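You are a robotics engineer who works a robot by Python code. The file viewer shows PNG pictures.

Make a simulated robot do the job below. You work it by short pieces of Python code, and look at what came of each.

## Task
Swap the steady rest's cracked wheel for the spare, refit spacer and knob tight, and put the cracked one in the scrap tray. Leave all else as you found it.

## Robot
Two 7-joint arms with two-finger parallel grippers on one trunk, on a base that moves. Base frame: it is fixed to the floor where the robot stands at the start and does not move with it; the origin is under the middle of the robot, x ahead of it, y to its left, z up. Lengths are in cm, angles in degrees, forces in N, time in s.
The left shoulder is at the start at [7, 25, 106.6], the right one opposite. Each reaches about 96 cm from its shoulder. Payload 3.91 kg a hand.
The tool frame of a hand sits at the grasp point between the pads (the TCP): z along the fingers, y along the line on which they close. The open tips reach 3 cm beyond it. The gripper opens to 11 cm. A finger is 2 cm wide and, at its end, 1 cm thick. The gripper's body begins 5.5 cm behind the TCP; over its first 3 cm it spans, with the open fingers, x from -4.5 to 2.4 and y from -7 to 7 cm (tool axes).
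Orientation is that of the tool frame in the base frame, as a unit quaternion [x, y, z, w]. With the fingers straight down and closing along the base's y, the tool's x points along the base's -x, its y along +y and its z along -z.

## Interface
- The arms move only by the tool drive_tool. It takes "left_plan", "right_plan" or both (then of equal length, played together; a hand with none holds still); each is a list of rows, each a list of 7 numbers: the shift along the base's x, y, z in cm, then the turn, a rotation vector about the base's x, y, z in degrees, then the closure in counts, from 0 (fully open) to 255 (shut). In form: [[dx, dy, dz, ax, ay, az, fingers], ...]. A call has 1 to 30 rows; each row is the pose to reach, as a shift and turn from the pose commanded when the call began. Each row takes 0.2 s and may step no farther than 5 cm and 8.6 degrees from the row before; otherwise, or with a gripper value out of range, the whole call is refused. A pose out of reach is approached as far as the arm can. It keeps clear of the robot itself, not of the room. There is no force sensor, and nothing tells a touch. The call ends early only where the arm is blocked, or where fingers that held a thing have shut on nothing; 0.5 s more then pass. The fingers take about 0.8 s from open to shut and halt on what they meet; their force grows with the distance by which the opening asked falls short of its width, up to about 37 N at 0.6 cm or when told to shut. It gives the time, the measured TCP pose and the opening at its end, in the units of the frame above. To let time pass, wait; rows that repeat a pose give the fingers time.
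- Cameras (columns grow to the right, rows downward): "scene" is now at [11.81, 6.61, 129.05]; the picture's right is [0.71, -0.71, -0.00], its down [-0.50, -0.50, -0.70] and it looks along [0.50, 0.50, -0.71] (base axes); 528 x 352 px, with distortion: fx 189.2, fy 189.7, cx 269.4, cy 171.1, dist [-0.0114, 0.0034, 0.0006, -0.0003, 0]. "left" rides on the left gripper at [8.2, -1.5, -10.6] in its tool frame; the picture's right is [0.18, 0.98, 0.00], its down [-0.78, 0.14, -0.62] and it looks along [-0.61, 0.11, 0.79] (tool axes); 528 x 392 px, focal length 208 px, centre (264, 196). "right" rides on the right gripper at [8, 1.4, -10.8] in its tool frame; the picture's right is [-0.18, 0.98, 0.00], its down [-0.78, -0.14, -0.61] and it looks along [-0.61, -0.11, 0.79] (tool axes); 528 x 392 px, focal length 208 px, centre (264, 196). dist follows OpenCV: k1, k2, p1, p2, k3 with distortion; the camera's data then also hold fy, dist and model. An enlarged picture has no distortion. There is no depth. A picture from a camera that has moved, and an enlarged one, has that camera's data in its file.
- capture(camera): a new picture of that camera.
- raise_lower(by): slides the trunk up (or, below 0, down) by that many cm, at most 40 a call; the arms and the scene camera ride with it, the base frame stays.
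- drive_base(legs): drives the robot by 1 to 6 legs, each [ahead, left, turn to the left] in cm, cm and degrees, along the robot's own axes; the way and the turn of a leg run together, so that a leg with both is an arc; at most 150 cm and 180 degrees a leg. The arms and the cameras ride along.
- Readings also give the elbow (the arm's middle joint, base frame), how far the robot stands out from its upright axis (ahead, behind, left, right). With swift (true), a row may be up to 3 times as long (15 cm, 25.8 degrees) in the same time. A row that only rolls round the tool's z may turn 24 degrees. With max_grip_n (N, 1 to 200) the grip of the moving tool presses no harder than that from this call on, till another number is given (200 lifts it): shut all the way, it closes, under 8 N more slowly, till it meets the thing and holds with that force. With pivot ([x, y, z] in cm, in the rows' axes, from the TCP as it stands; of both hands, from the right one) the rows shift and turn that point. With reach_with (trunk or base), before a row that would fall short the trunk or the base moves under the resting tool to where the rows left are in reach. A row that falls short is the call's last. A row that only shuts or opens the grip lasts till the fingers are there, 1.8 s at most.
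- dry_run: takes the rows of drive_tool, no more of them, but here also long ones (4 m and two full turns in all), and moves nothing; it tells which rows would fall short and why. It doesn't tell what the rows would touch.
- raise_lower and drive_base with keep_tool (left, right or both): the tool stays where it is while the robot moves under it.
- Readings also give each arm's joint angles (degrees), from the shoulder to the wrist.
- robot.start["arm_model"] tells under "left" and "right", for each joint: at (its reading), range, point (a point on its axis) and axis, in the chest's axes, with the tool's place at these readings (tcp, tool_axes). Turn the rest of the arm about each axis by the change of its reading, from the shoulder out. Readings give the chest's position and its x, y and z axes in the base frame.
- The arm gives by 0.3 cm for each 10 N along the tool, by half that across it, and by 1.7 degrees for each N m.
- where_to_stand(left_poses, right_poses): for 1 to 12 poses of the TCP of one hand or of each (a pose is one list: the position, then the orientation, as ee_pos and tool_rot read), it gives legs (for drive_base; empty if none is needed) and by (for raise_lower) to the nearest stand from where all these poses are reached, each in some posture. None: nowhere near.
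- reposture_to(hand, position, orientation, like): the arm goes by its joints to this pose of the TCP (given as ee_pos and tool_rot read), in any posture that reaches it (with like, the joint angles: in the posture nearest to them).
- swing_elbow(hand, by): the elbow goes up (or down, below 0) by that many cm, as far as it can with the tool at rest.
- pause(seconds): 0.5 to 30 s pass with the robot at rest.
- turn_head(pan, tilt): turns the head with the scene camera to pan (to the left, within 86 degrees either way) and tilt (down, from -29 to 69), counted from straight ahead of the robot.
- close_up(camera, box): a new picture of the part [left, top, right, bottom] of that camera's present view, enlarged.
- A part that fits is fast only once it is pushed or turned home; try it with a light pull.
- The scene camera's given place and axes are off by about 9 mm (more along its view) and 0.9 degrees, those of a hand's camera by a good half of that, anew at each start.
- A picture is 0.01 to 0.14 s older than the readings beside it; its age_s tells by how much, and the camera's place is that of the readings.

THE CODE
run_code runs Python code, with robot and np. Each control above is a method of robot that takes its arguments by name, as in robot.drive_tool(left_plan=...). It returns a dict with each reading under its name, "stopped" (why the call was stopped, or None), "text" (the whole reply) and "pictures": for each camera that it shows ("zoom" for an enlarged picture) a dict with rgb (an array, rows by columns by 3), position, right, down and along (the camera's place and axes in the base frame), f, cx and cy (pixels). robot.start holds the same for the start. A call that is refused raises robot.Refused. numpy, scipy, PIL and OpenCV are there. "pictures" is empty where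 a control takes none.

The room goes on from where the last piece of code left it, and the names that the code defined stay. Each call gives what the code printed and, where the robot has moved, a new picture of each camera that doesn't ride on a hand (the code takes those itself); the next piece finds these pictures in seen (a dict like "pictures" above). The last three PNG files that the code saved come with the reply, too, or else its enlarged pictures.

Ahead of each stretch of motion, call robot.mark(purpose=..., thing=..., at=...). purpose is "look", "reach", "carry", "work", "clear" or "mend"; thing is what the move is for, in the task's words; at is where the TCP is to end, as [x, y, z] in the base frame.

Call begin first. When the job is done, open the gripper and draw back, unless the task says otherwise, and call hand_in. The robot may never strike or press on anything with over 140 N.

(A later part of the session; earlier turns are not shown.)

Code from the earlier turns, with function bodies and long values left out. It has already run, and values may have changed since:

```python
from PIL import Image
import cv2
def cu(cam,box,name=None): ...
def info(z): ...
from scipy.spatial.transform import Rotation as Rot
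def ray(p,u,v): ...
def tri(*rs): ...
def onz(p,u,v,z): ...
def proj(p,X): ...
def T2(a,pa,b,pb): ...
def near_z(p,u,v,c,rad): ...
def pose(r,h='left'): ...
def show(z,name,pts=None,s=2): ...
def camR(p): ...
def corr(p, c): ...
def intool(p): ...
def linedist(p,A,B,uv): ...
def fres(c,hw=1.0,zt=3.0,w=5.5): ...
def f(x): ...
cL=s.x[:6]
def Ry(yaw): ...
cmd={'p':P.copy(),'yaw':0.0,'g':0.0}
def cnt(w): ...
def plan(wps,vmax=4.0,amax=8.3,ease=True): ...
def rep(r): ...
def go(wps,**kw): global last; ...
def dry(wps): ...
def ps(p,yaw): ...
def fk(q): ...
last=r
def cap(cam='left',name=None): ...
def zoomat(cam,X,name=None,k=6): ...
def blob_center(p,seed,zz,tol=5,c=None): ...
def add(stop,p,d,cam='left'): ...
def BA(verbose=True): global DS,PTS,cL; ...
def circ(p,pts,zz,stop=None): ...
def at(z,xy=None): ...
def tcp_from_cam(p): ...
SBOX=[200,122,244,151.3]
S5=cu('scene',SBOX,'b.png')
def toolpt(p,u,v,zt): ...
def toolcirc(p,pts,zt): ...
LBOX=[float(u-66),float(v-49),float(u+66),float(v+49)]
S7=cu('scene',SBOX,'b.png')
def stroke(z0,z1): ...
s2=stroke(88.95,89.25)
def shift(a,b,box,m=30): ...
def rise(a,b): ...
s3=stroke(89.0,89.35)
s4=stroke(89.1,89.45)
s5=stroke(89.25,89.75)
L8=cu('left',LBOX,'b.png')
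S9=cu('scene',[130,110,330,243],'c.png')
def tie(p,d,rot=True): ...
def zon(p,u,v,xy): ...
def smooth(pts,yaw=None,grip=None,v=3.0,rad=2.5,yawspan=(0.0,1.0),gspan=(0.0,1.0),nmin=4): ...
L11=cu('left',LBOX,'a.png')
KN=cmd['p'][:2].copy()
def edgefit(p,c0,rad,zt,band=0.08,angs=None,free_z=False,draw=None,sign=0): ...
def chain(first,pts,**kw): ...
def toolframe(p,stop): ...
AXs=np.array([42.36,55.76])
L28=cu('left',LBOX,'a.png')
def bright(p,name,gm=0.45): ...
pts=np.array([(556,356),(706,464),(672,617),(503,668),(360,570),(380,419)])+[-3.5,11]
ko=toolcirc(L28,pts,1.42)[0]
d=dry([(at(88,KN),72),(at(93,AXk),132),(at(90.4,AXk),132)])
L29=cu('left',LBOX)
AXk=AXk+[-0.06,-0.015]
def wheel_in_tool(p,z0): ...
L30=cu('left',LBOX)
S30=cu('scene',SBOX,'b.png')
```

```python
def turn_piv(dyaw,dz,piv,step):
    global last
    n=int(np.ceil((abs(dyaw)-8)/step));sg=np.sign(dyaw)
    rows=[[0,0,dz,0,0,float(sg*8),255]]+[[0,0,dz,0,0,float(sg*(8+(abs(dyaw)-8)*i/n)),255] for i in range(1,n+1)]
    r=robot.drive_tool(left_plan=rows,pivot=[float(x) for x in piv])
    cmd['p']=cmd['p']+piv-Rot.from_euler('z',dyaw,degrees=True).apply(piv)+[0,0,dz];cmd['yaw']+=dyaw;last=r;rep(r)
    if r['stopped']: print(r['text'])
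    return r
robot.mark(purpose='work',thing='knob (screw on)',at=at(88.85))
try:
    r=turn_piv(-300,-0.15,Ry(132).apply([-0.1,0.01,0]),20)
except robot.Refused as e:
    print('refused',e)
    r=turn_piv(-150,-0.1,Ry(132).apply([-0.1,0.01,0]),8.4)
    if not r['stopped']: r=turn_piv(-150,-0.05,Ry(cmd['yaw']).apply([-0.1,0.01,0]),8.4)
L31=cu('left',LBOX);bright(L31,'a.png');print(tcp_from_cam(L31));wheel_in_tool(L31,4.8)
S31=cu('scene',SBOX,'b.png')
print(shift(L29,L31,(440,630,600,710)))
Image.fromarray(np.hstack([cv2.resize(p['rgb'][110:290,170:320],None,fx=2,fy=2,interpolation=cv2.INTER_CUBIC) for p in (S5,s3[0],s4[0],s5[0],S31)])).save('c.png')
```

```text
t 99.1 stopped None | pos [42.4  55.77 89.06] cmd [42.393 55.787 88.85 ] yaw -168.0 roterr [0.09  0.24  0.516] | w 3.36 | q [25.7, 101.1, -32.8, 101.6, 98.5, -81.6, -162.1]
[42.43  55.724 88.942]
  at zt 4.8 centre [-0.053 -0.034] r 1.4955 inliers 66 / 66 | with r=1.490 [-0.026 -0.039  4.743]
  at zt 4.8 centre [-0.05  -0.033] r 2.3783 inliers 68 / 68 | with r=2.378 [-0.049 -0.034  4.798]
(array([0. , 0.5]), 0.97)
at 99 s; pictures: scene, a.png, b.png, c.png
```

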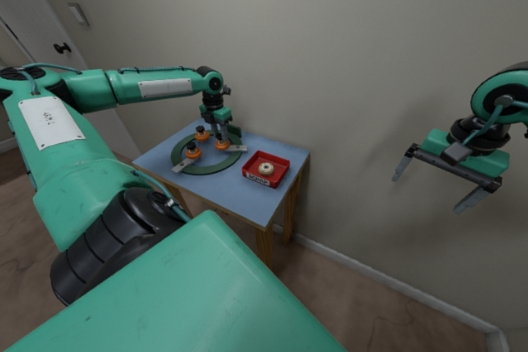

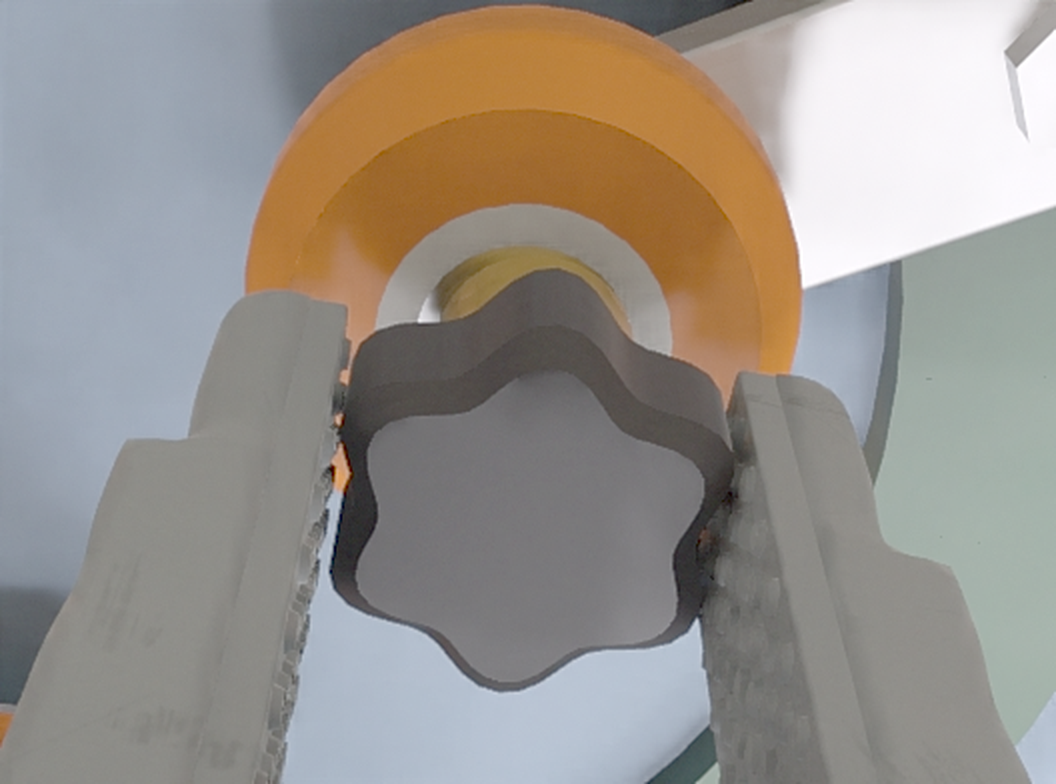

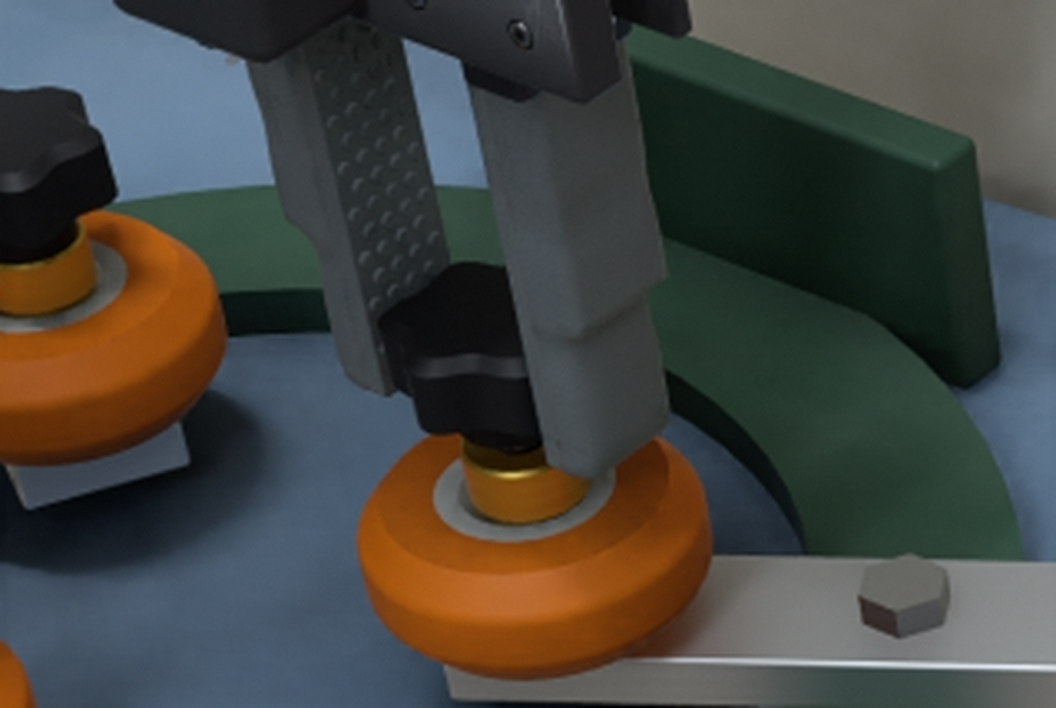

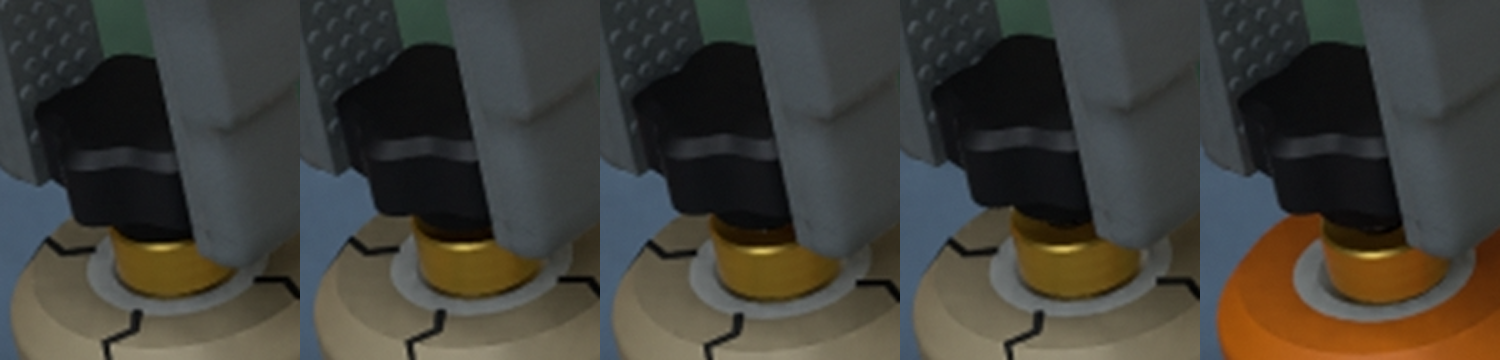

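```python
def gap(b):
    k=shift(S5,b,(405,268,495,400));w=shift(S5,b,(840,540,960,640));return round(-(k[0]-w[0])[1]/49,3),k[1]
print([gap(p) for p in (s2[0],s3[0],s4[0],s5[0],S31)])
AXt=np.array([42.31,55.76])
def regrip(z,yaw=132):
    y=cmd['yaw']
    r=go([(None,None,cnt(5.0)),(at(z,AXt),y+8,None),(None,yaw,None),(None,None,255)])
    la=cu('left',LBOX);print(tcp_from_cam(la));return r,la
def screw(z,yaw,n=None):
    y=cmd['yaw']
    r=go([(at(z,AXt),y-8,255),(None,yaw,255) if n is None else (None,yaw,255,n)])
    b=cu('scene',SBOX,'b.png');lb=cu('left',LBOX);bright(lb,'a.png');print(tcp_from_cam(lb),'gap',gap(b));return r,b,lb
robot.mark(purpose='work',thing='knob (screw on)',at=at(88.85,AXt))
r,la=regrip(89.05)
if not r['stopped'] and abs(r['left_width']-3.36)<0.1: t2=screw(88.87,-168)
```

```text
[(np.float64(0.102), 0.98), (np.float64(0.214), 0.98), (np.float64(0.327), 0.98), (np.float64(0.449), 0.98), (np.float64(0.408), 0.95)]
t 103.7 stopped None | pos [42.41 55.76 89.06] cmd [42.31 55.76 89.05] yaw 132 roterr [0.047 0.105 0.203] | w 3.36 | q [7.0, 111.3, -24.8, 101.8, 108.3, -69.8, 134.8]
[42.543 55.722 89.177]
t 106.9 stopped None | pos [42.43 55.79 89.01] cmd [42.31 55.76 88.87] yaw -168 roterr [-0.138  0.216  0.174] | w 3.36 | q [24.7, 101.6, -32.2, 101.6, 99.1, -81.1, -162.6]
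[42.503 55.793 88.838] gap (np.float64(0.327), 0.95)
at 107 s; pictures: scene, b.png, a.png
```

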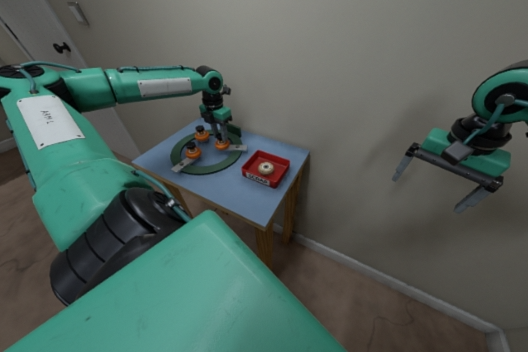

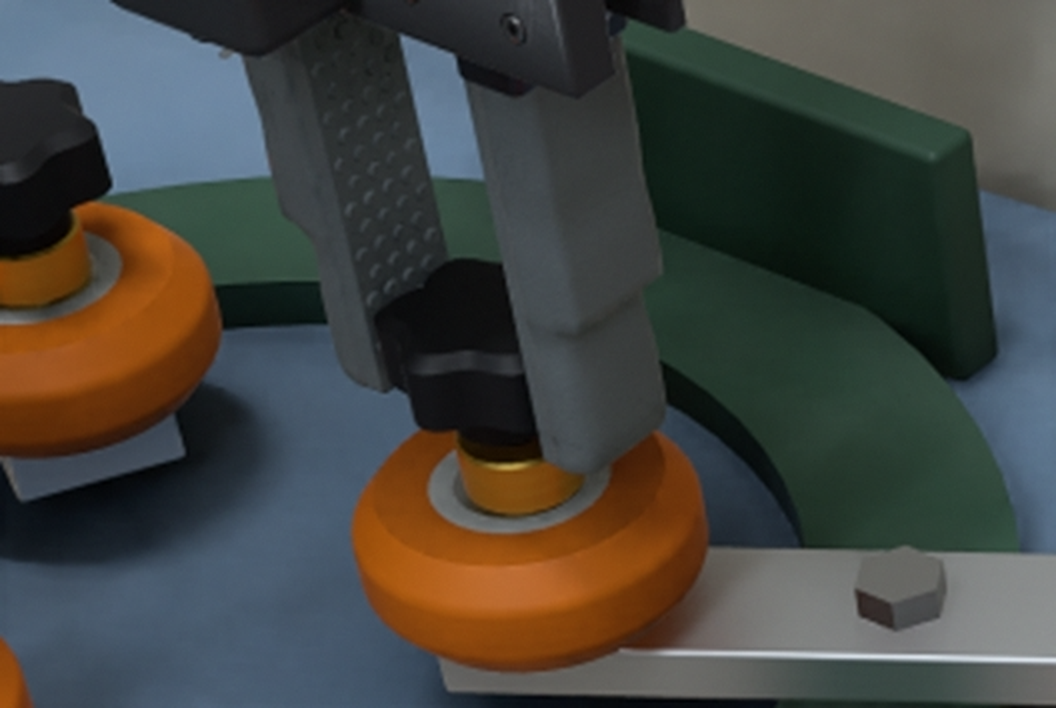

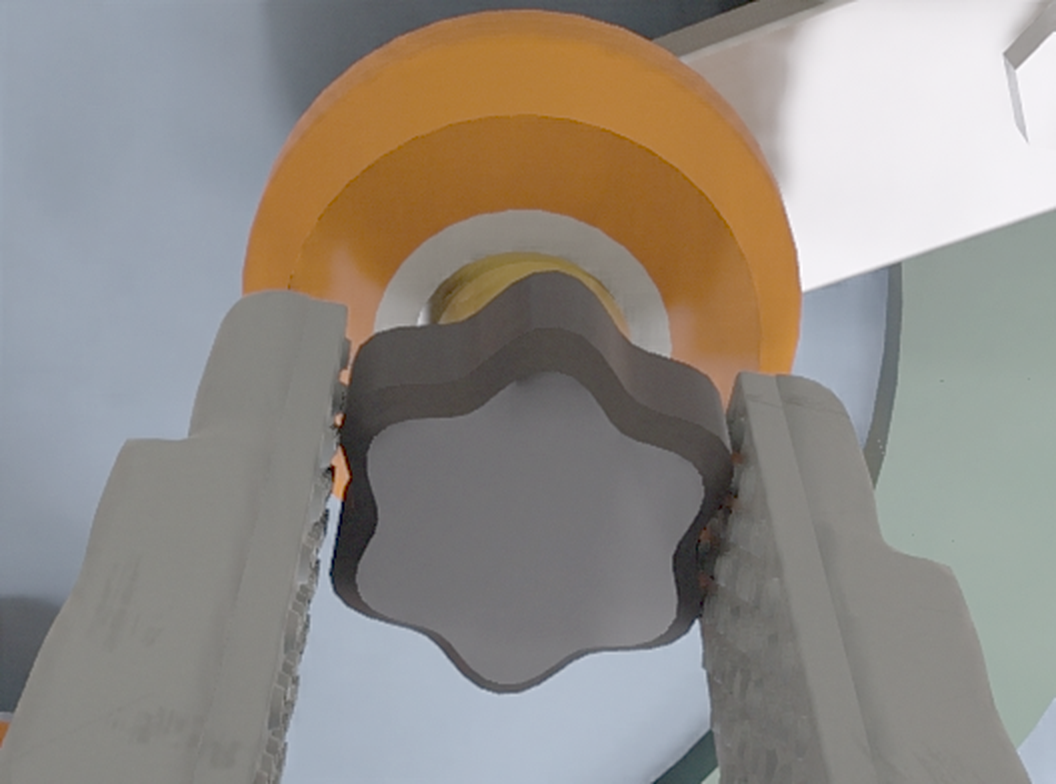

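```python
robot.mark(purpose='work',thing='knob (screw on)',at=at(88.7,AXt))
for z0 in (88.92,88.82):
    r,la=regrip(z0)
    if r['stopped'] or abs(r['left_width']-3.36)>0.1: break
    t3=screw(z0-0.14,-168)
    e=(pose(t3[0])[1]*Ry(cmd['yaw']).inv()).as_rotvec(degrees=True)
    if t3[0]['stopped'] or abs(e[2])>1: break
```

```text
t 111.7 stopped None | pos [42.31 55.7  88.84] cmd [42.31 55.76 88.92] yaw 132 roterr [-0.256 -0.011  0.354] | w 3.36 | q [7.5, 111.0, -25.1, 101.9, 108.1, -69.9, 134.9]
[42.437 55.788 88.792]
t 115.0 stopped None | pos [42.38 55.76 88.86] cmd [42.31 55.76 88.78] yaw -168 roterr [-0.216 -0.138  0.174] | w 3.36 | q [25.7, 101.6, -33.4, 101.9, 98.9, -80.7, -162.5]
[42.395 55.708 88.814] gap (np.float64(0.194), 0.94)
t 119.4 stopped None | pos [42.38 55.8  88.88] cmd [42.31 55.76 88.82] yaw 132 roterr [0.093 0.209 0.098] | w 3.35 | q [7.4, 110.7, -24.9, 101.9, 107.6, -70.1, 135.0]
[42.517 55.795 88.753]
t 122.7 stopped None | pos [42.23 55.85 88.76] cmd [42.31 55.76 88.68] yaw -168 roterr [-0.228 -0.024 -0.066] | w 3.35 | q [25.3, 101.8, -33.4, 101.9, 99.1, -80.3, -162.8]
[42.375 55.704 88.615] gap (np.float64(0.082), 0.95)
at 123 s; pictures: scene, b.png, a.png
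```

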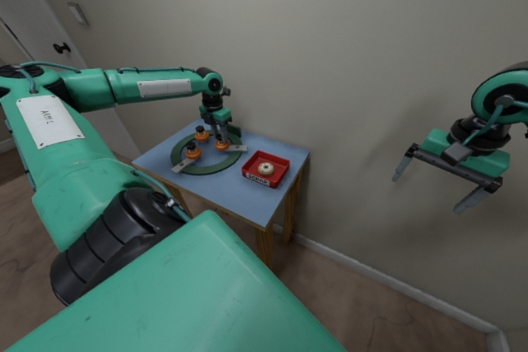

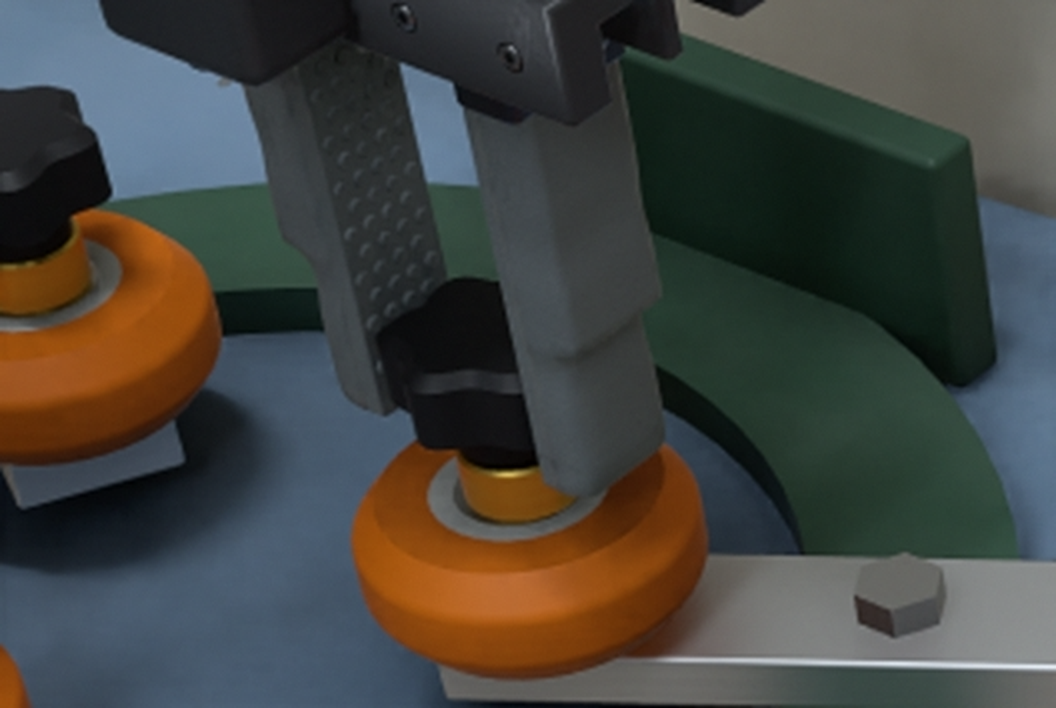

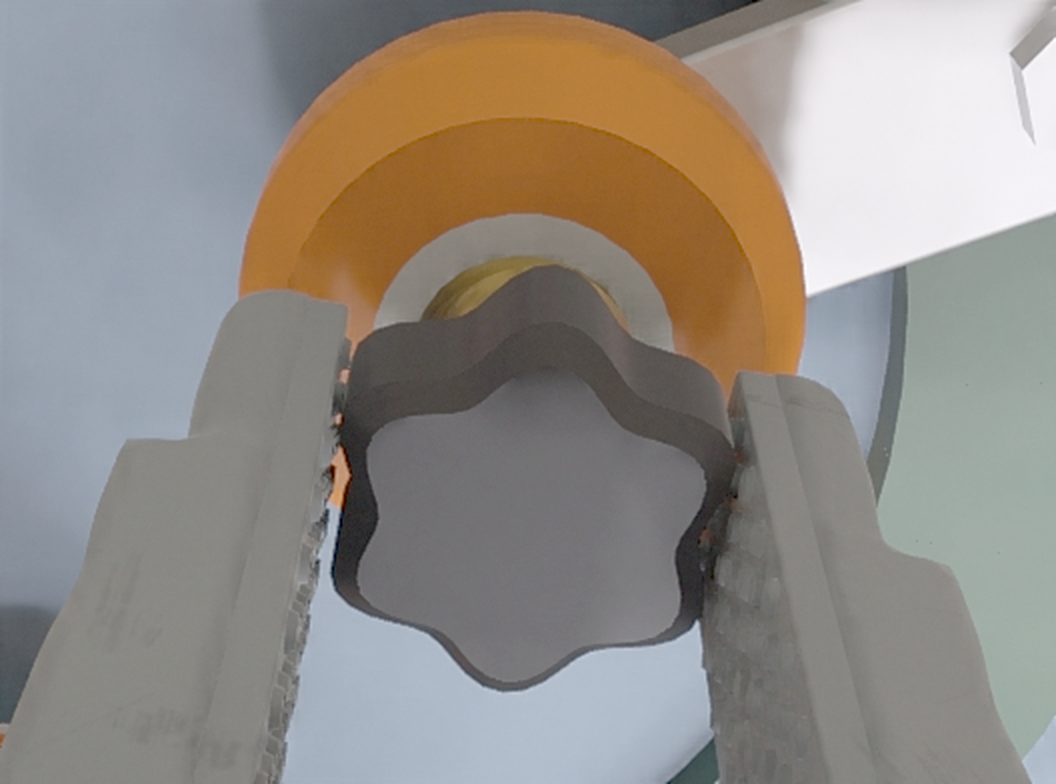

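```python
def lag(r): return (pose(r)[1]*Ry(cmd['yaw']).inv()).as_rotvec(degrees=True)[2]
robot.mark(purpose='work',thing='knob (tighten)',at=at(88.6,AXt))
r,la=regrip(88.72)
if not r['stopped'] and abs(r['left_width']-3.36)<0.1:
    r=go([(at(88.62,AXt),124,255),(None,-28,255),(None,-58,255,3)])
    while not r['stopped'] and lag(r)<0.9 and r['left_width']<3.41 and cmd['yaw']>-150:
        r=go([(None,cmd['yaw']-15,255,2)])
L33=cu('left',LBOX);bright(L33,'a.png');S33=cu('scene',SBOX,'b.png')
```

```text
t 127.2 stopped None | pos [42.38 55.76 88.74] cmd [42.31 55.76 88.72] yaw 132 roterr [0.047 0.105 0.354] | w 3.35 | q [7.5, 110.4, -24.8, 101.9, 107.1, -70.4, 135.4]
[42.522 55.633 88.727]
t 130.0 stopped None | pos [42.37 55.88 88.64] cmd [42.31 55.76 88.62] yaw -58 roterr [-0.256  0.011 -0.154] | w 3.35 | q [21.6, 102.9, -31.0, 101.7, 100.3, -78.8, -53.2]
t 130.7 stopped None | pos [42.37 55.88 88.64] cmd [42.31 55.76 88.62] yaw -73 roterr [-0.16  -0.024 -0.167] | w 3.35 | q [22.3, 102.6, -31.4, 101.7, 100.0, -79.2, -68.1]
t 131.4 stopped None | pos [42.37 55.87 88.63] cmd [42.31 55.76 88.62] yaw -88 roterr [-0.162 -0.003  0.107] | w 3.35 | q [23.0, 102.4, -31.9, 101.8, 99.7, -79.4, -82.8]
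t 132.1 stopped None | pos [42.38 55.88 88.63] cmd [42.31 55.76 88.62] yaw -103 roterr [-0.232  0.108  0.66 ] | w 3.35 | q [23.6, 102.1, -32.2, 101.8, 99.5, -79.9, -97.3]
t 132.9 stopped None | pos [42.48 55.99 88.69] cmd [42.31 55.76 88.62] yaw -118 roterr [0.    0.    0.674] | w 3.33 | q [24.2, 101.9, -32.5, 101.7, 99.0, -80.1, -112.1]
t 133.6 stopped None | pos [42.4  55.93 88.69] cmd [42.31 55.76 88.62] yaw -133 roterr [-0.046  0.105  1.158] | w 3.39 | q [24.8, 101.7, -32.9, 101.9, 98.9, -80.3, -126.4]
at 134 s; pictures: scene, a.png, b.png
```

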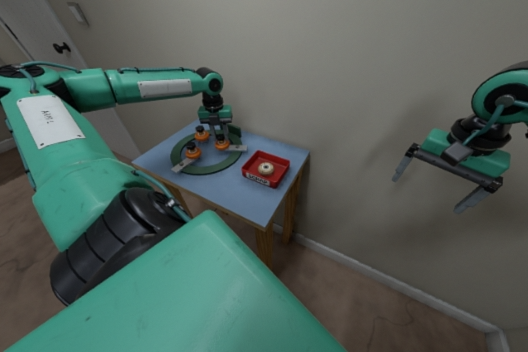

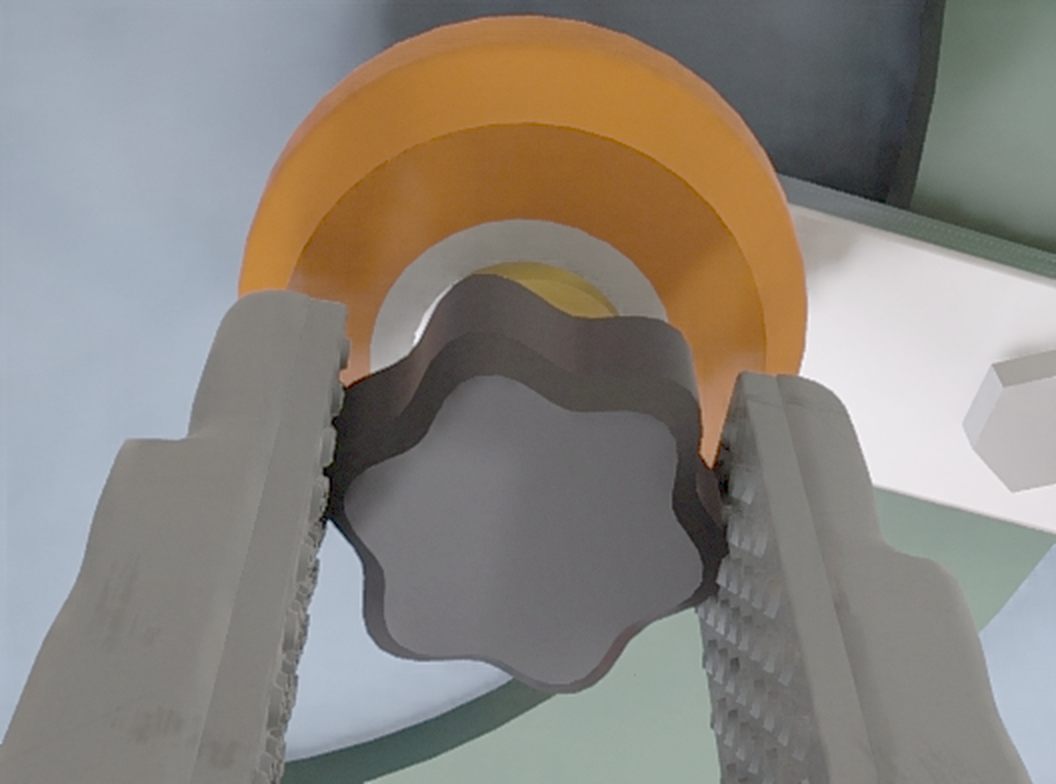

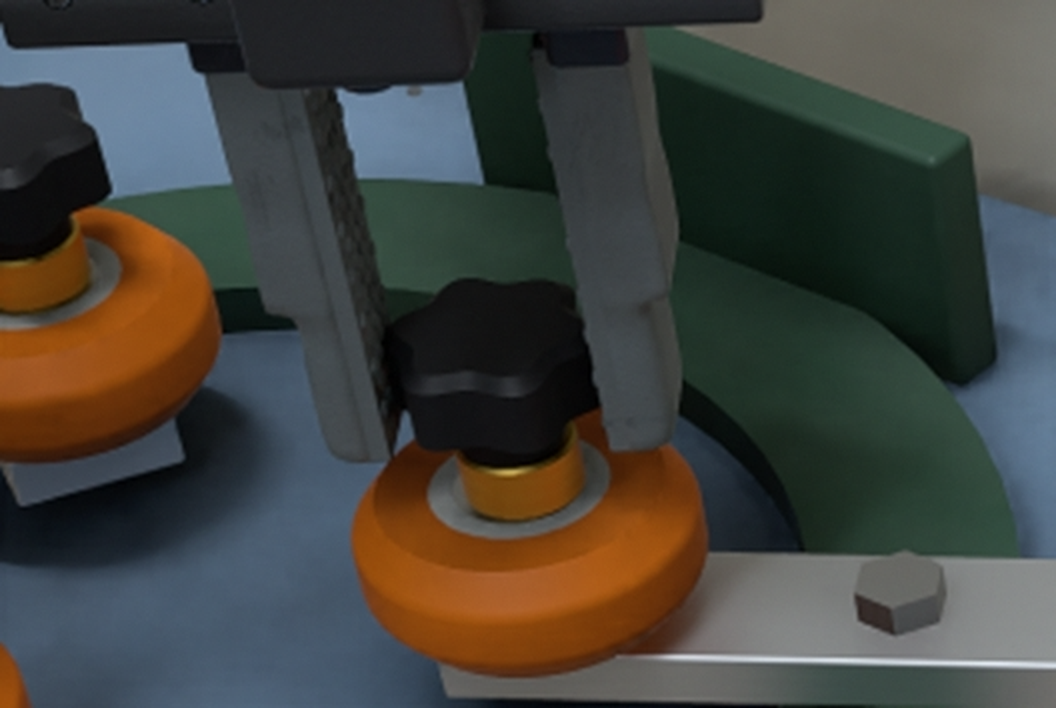

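```python
q=corr(L33,cL);W=np.array([onz(q,u/2,v/2,87.33)[:2] for u,v in [(492,376),(667,429),(700,583),(560,684),(392,645),(345,497)]]);W-=W.mean(0)
print('lobes',np.degrees(np.arctan2(W[:,1],W[:,0]))%60)
k=shift(S5,S33,(410,360,515,450));w=shift(S5,S33,(840,540,960,640));print(k,w,'height vs start',-(k[0]-w[0])[1]/49)
robot.mark(purpose='work',thing='knob (light pull to check)',at=at(89.0,AXt))
r=go([(at(89.0,AXt),None,255,2)])
S34=cu('scene',SBOX);k=shift(S33,S34,(420,290,570,450));w=shift(S33,S34,(840,540,960,640));up=-(k[0]-w[0])[1]/49;print(k,w,'rose',up)
if abs(up)<0.06:
    robot.mark(purpose='clear',thing='knob',at=at(104,AXt))
    r=go(chain([(None,None,cnt(5.6))],[at(104,AXt)],grip=0,gspan=(0.2,0.9),v=3.5))
    S35=cu('scene',SBOX,'a.png');S36=cu('scene',[130,110,330,243],'b.png');L35=cap('left','c.png')
    k=shift(S33,S35,(420,290,570,450));w=shift(S33,S35,(840,540,960,640));print(k,w)
    for nm,b in [('tray',(590,300,780,420)),('rest',(215,170,385,345)),('wheel2',(340,85,425,180)),('table',(660,560,760,650))]: print(nm,shift(S9,S36,b))
```

```text
lobes [ 8.141 11.205 12.566  9.773 10.616 12.402]
(array([3., 4.]), 0.88) (array([3., 4.]), 0.99) height vs start -0.0
t 134.1 stopped None | pos [42.4  55.94 88.69] cmd [42.31 55.76 89.  ] yaw -133 roterr [-0.242  0.27   1.053] | w 3.38 | q [24.8, 101.8, -32.9, 101.9, 99.1, -80.4, -126.6]
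(array([-2.5, -1.5]), 0.98) (array([-2.5, -1. ]), 0.99) rose 0.01020408163265306
t 136.2 stopped None | pos [ 42.52  55.92 104.05] cmd [ 42.31  55.76 104.  ] yaw -133.0 roterr [0.105 0.046 0.029] | w 11.01 | q [18.0, 106.3, -8.5, 96.5, 106.6, -97.8, -129.1]
(array([ 0., -3.]), 0.81) (array([-0.5, -2.5]), 0.99)
tray (array([ 0. , -0.5]), 0.76)
rest (array([ 0. , -0.5]), 0.98)
wheel2 (array([ 0. , -0.5]), 0.99)
table (array([ 0., -1.]), 1.0)
at 136 s; pictures: scene, a.png, b.png, c.png
```

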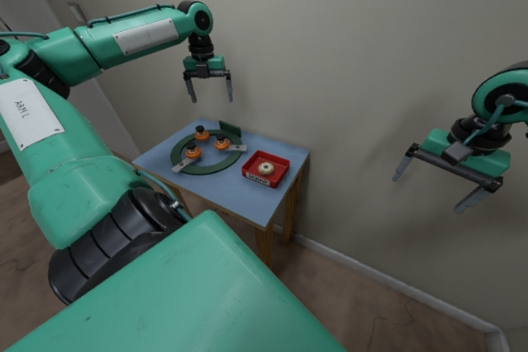

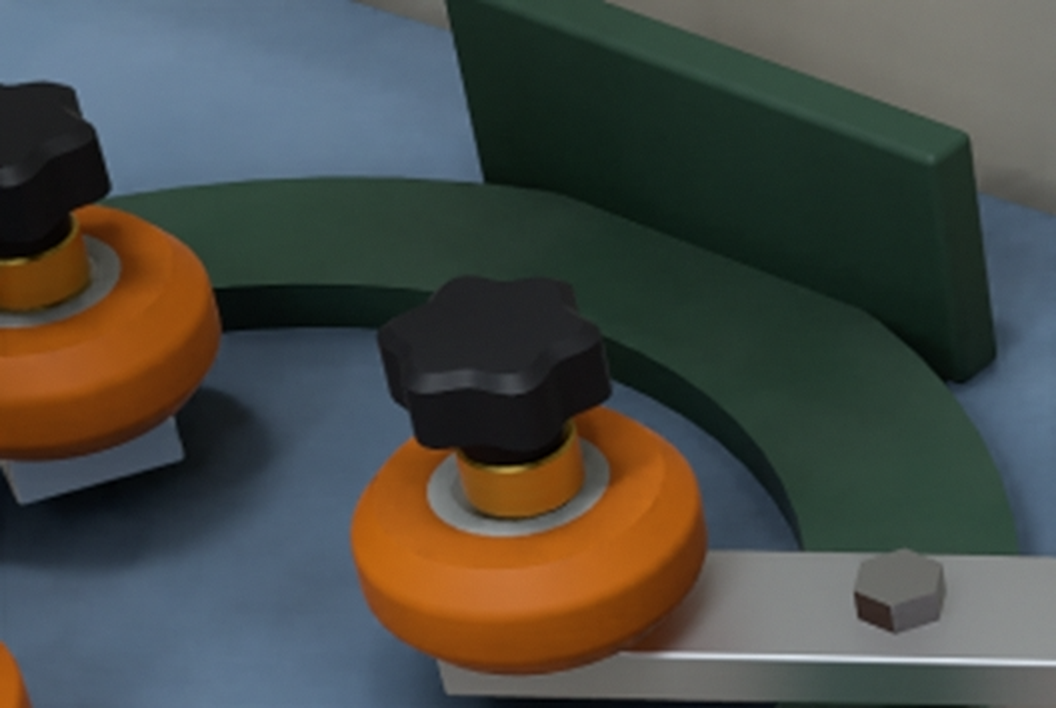

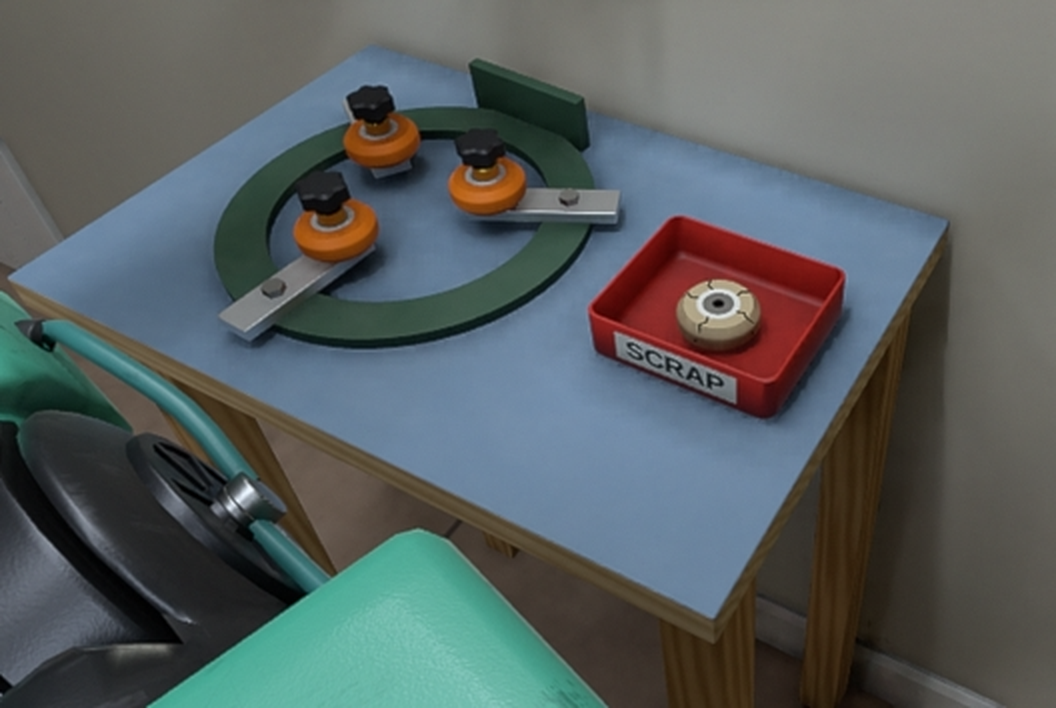

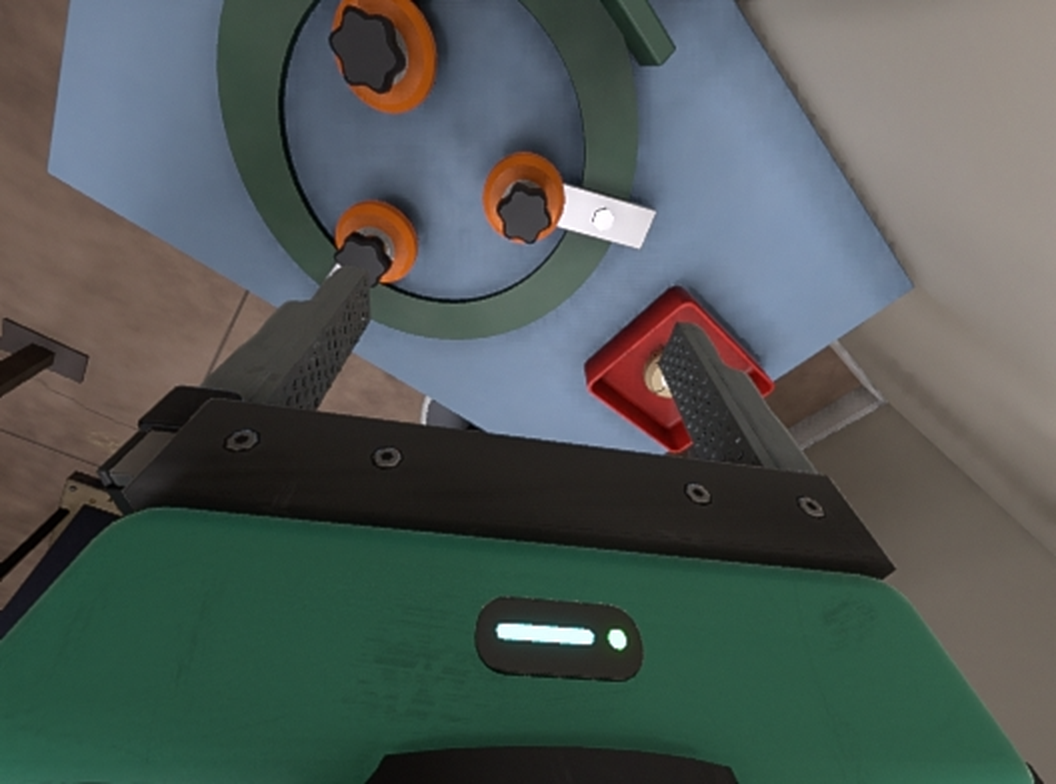

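Request:
hand_in()

```text
Handed in.
```

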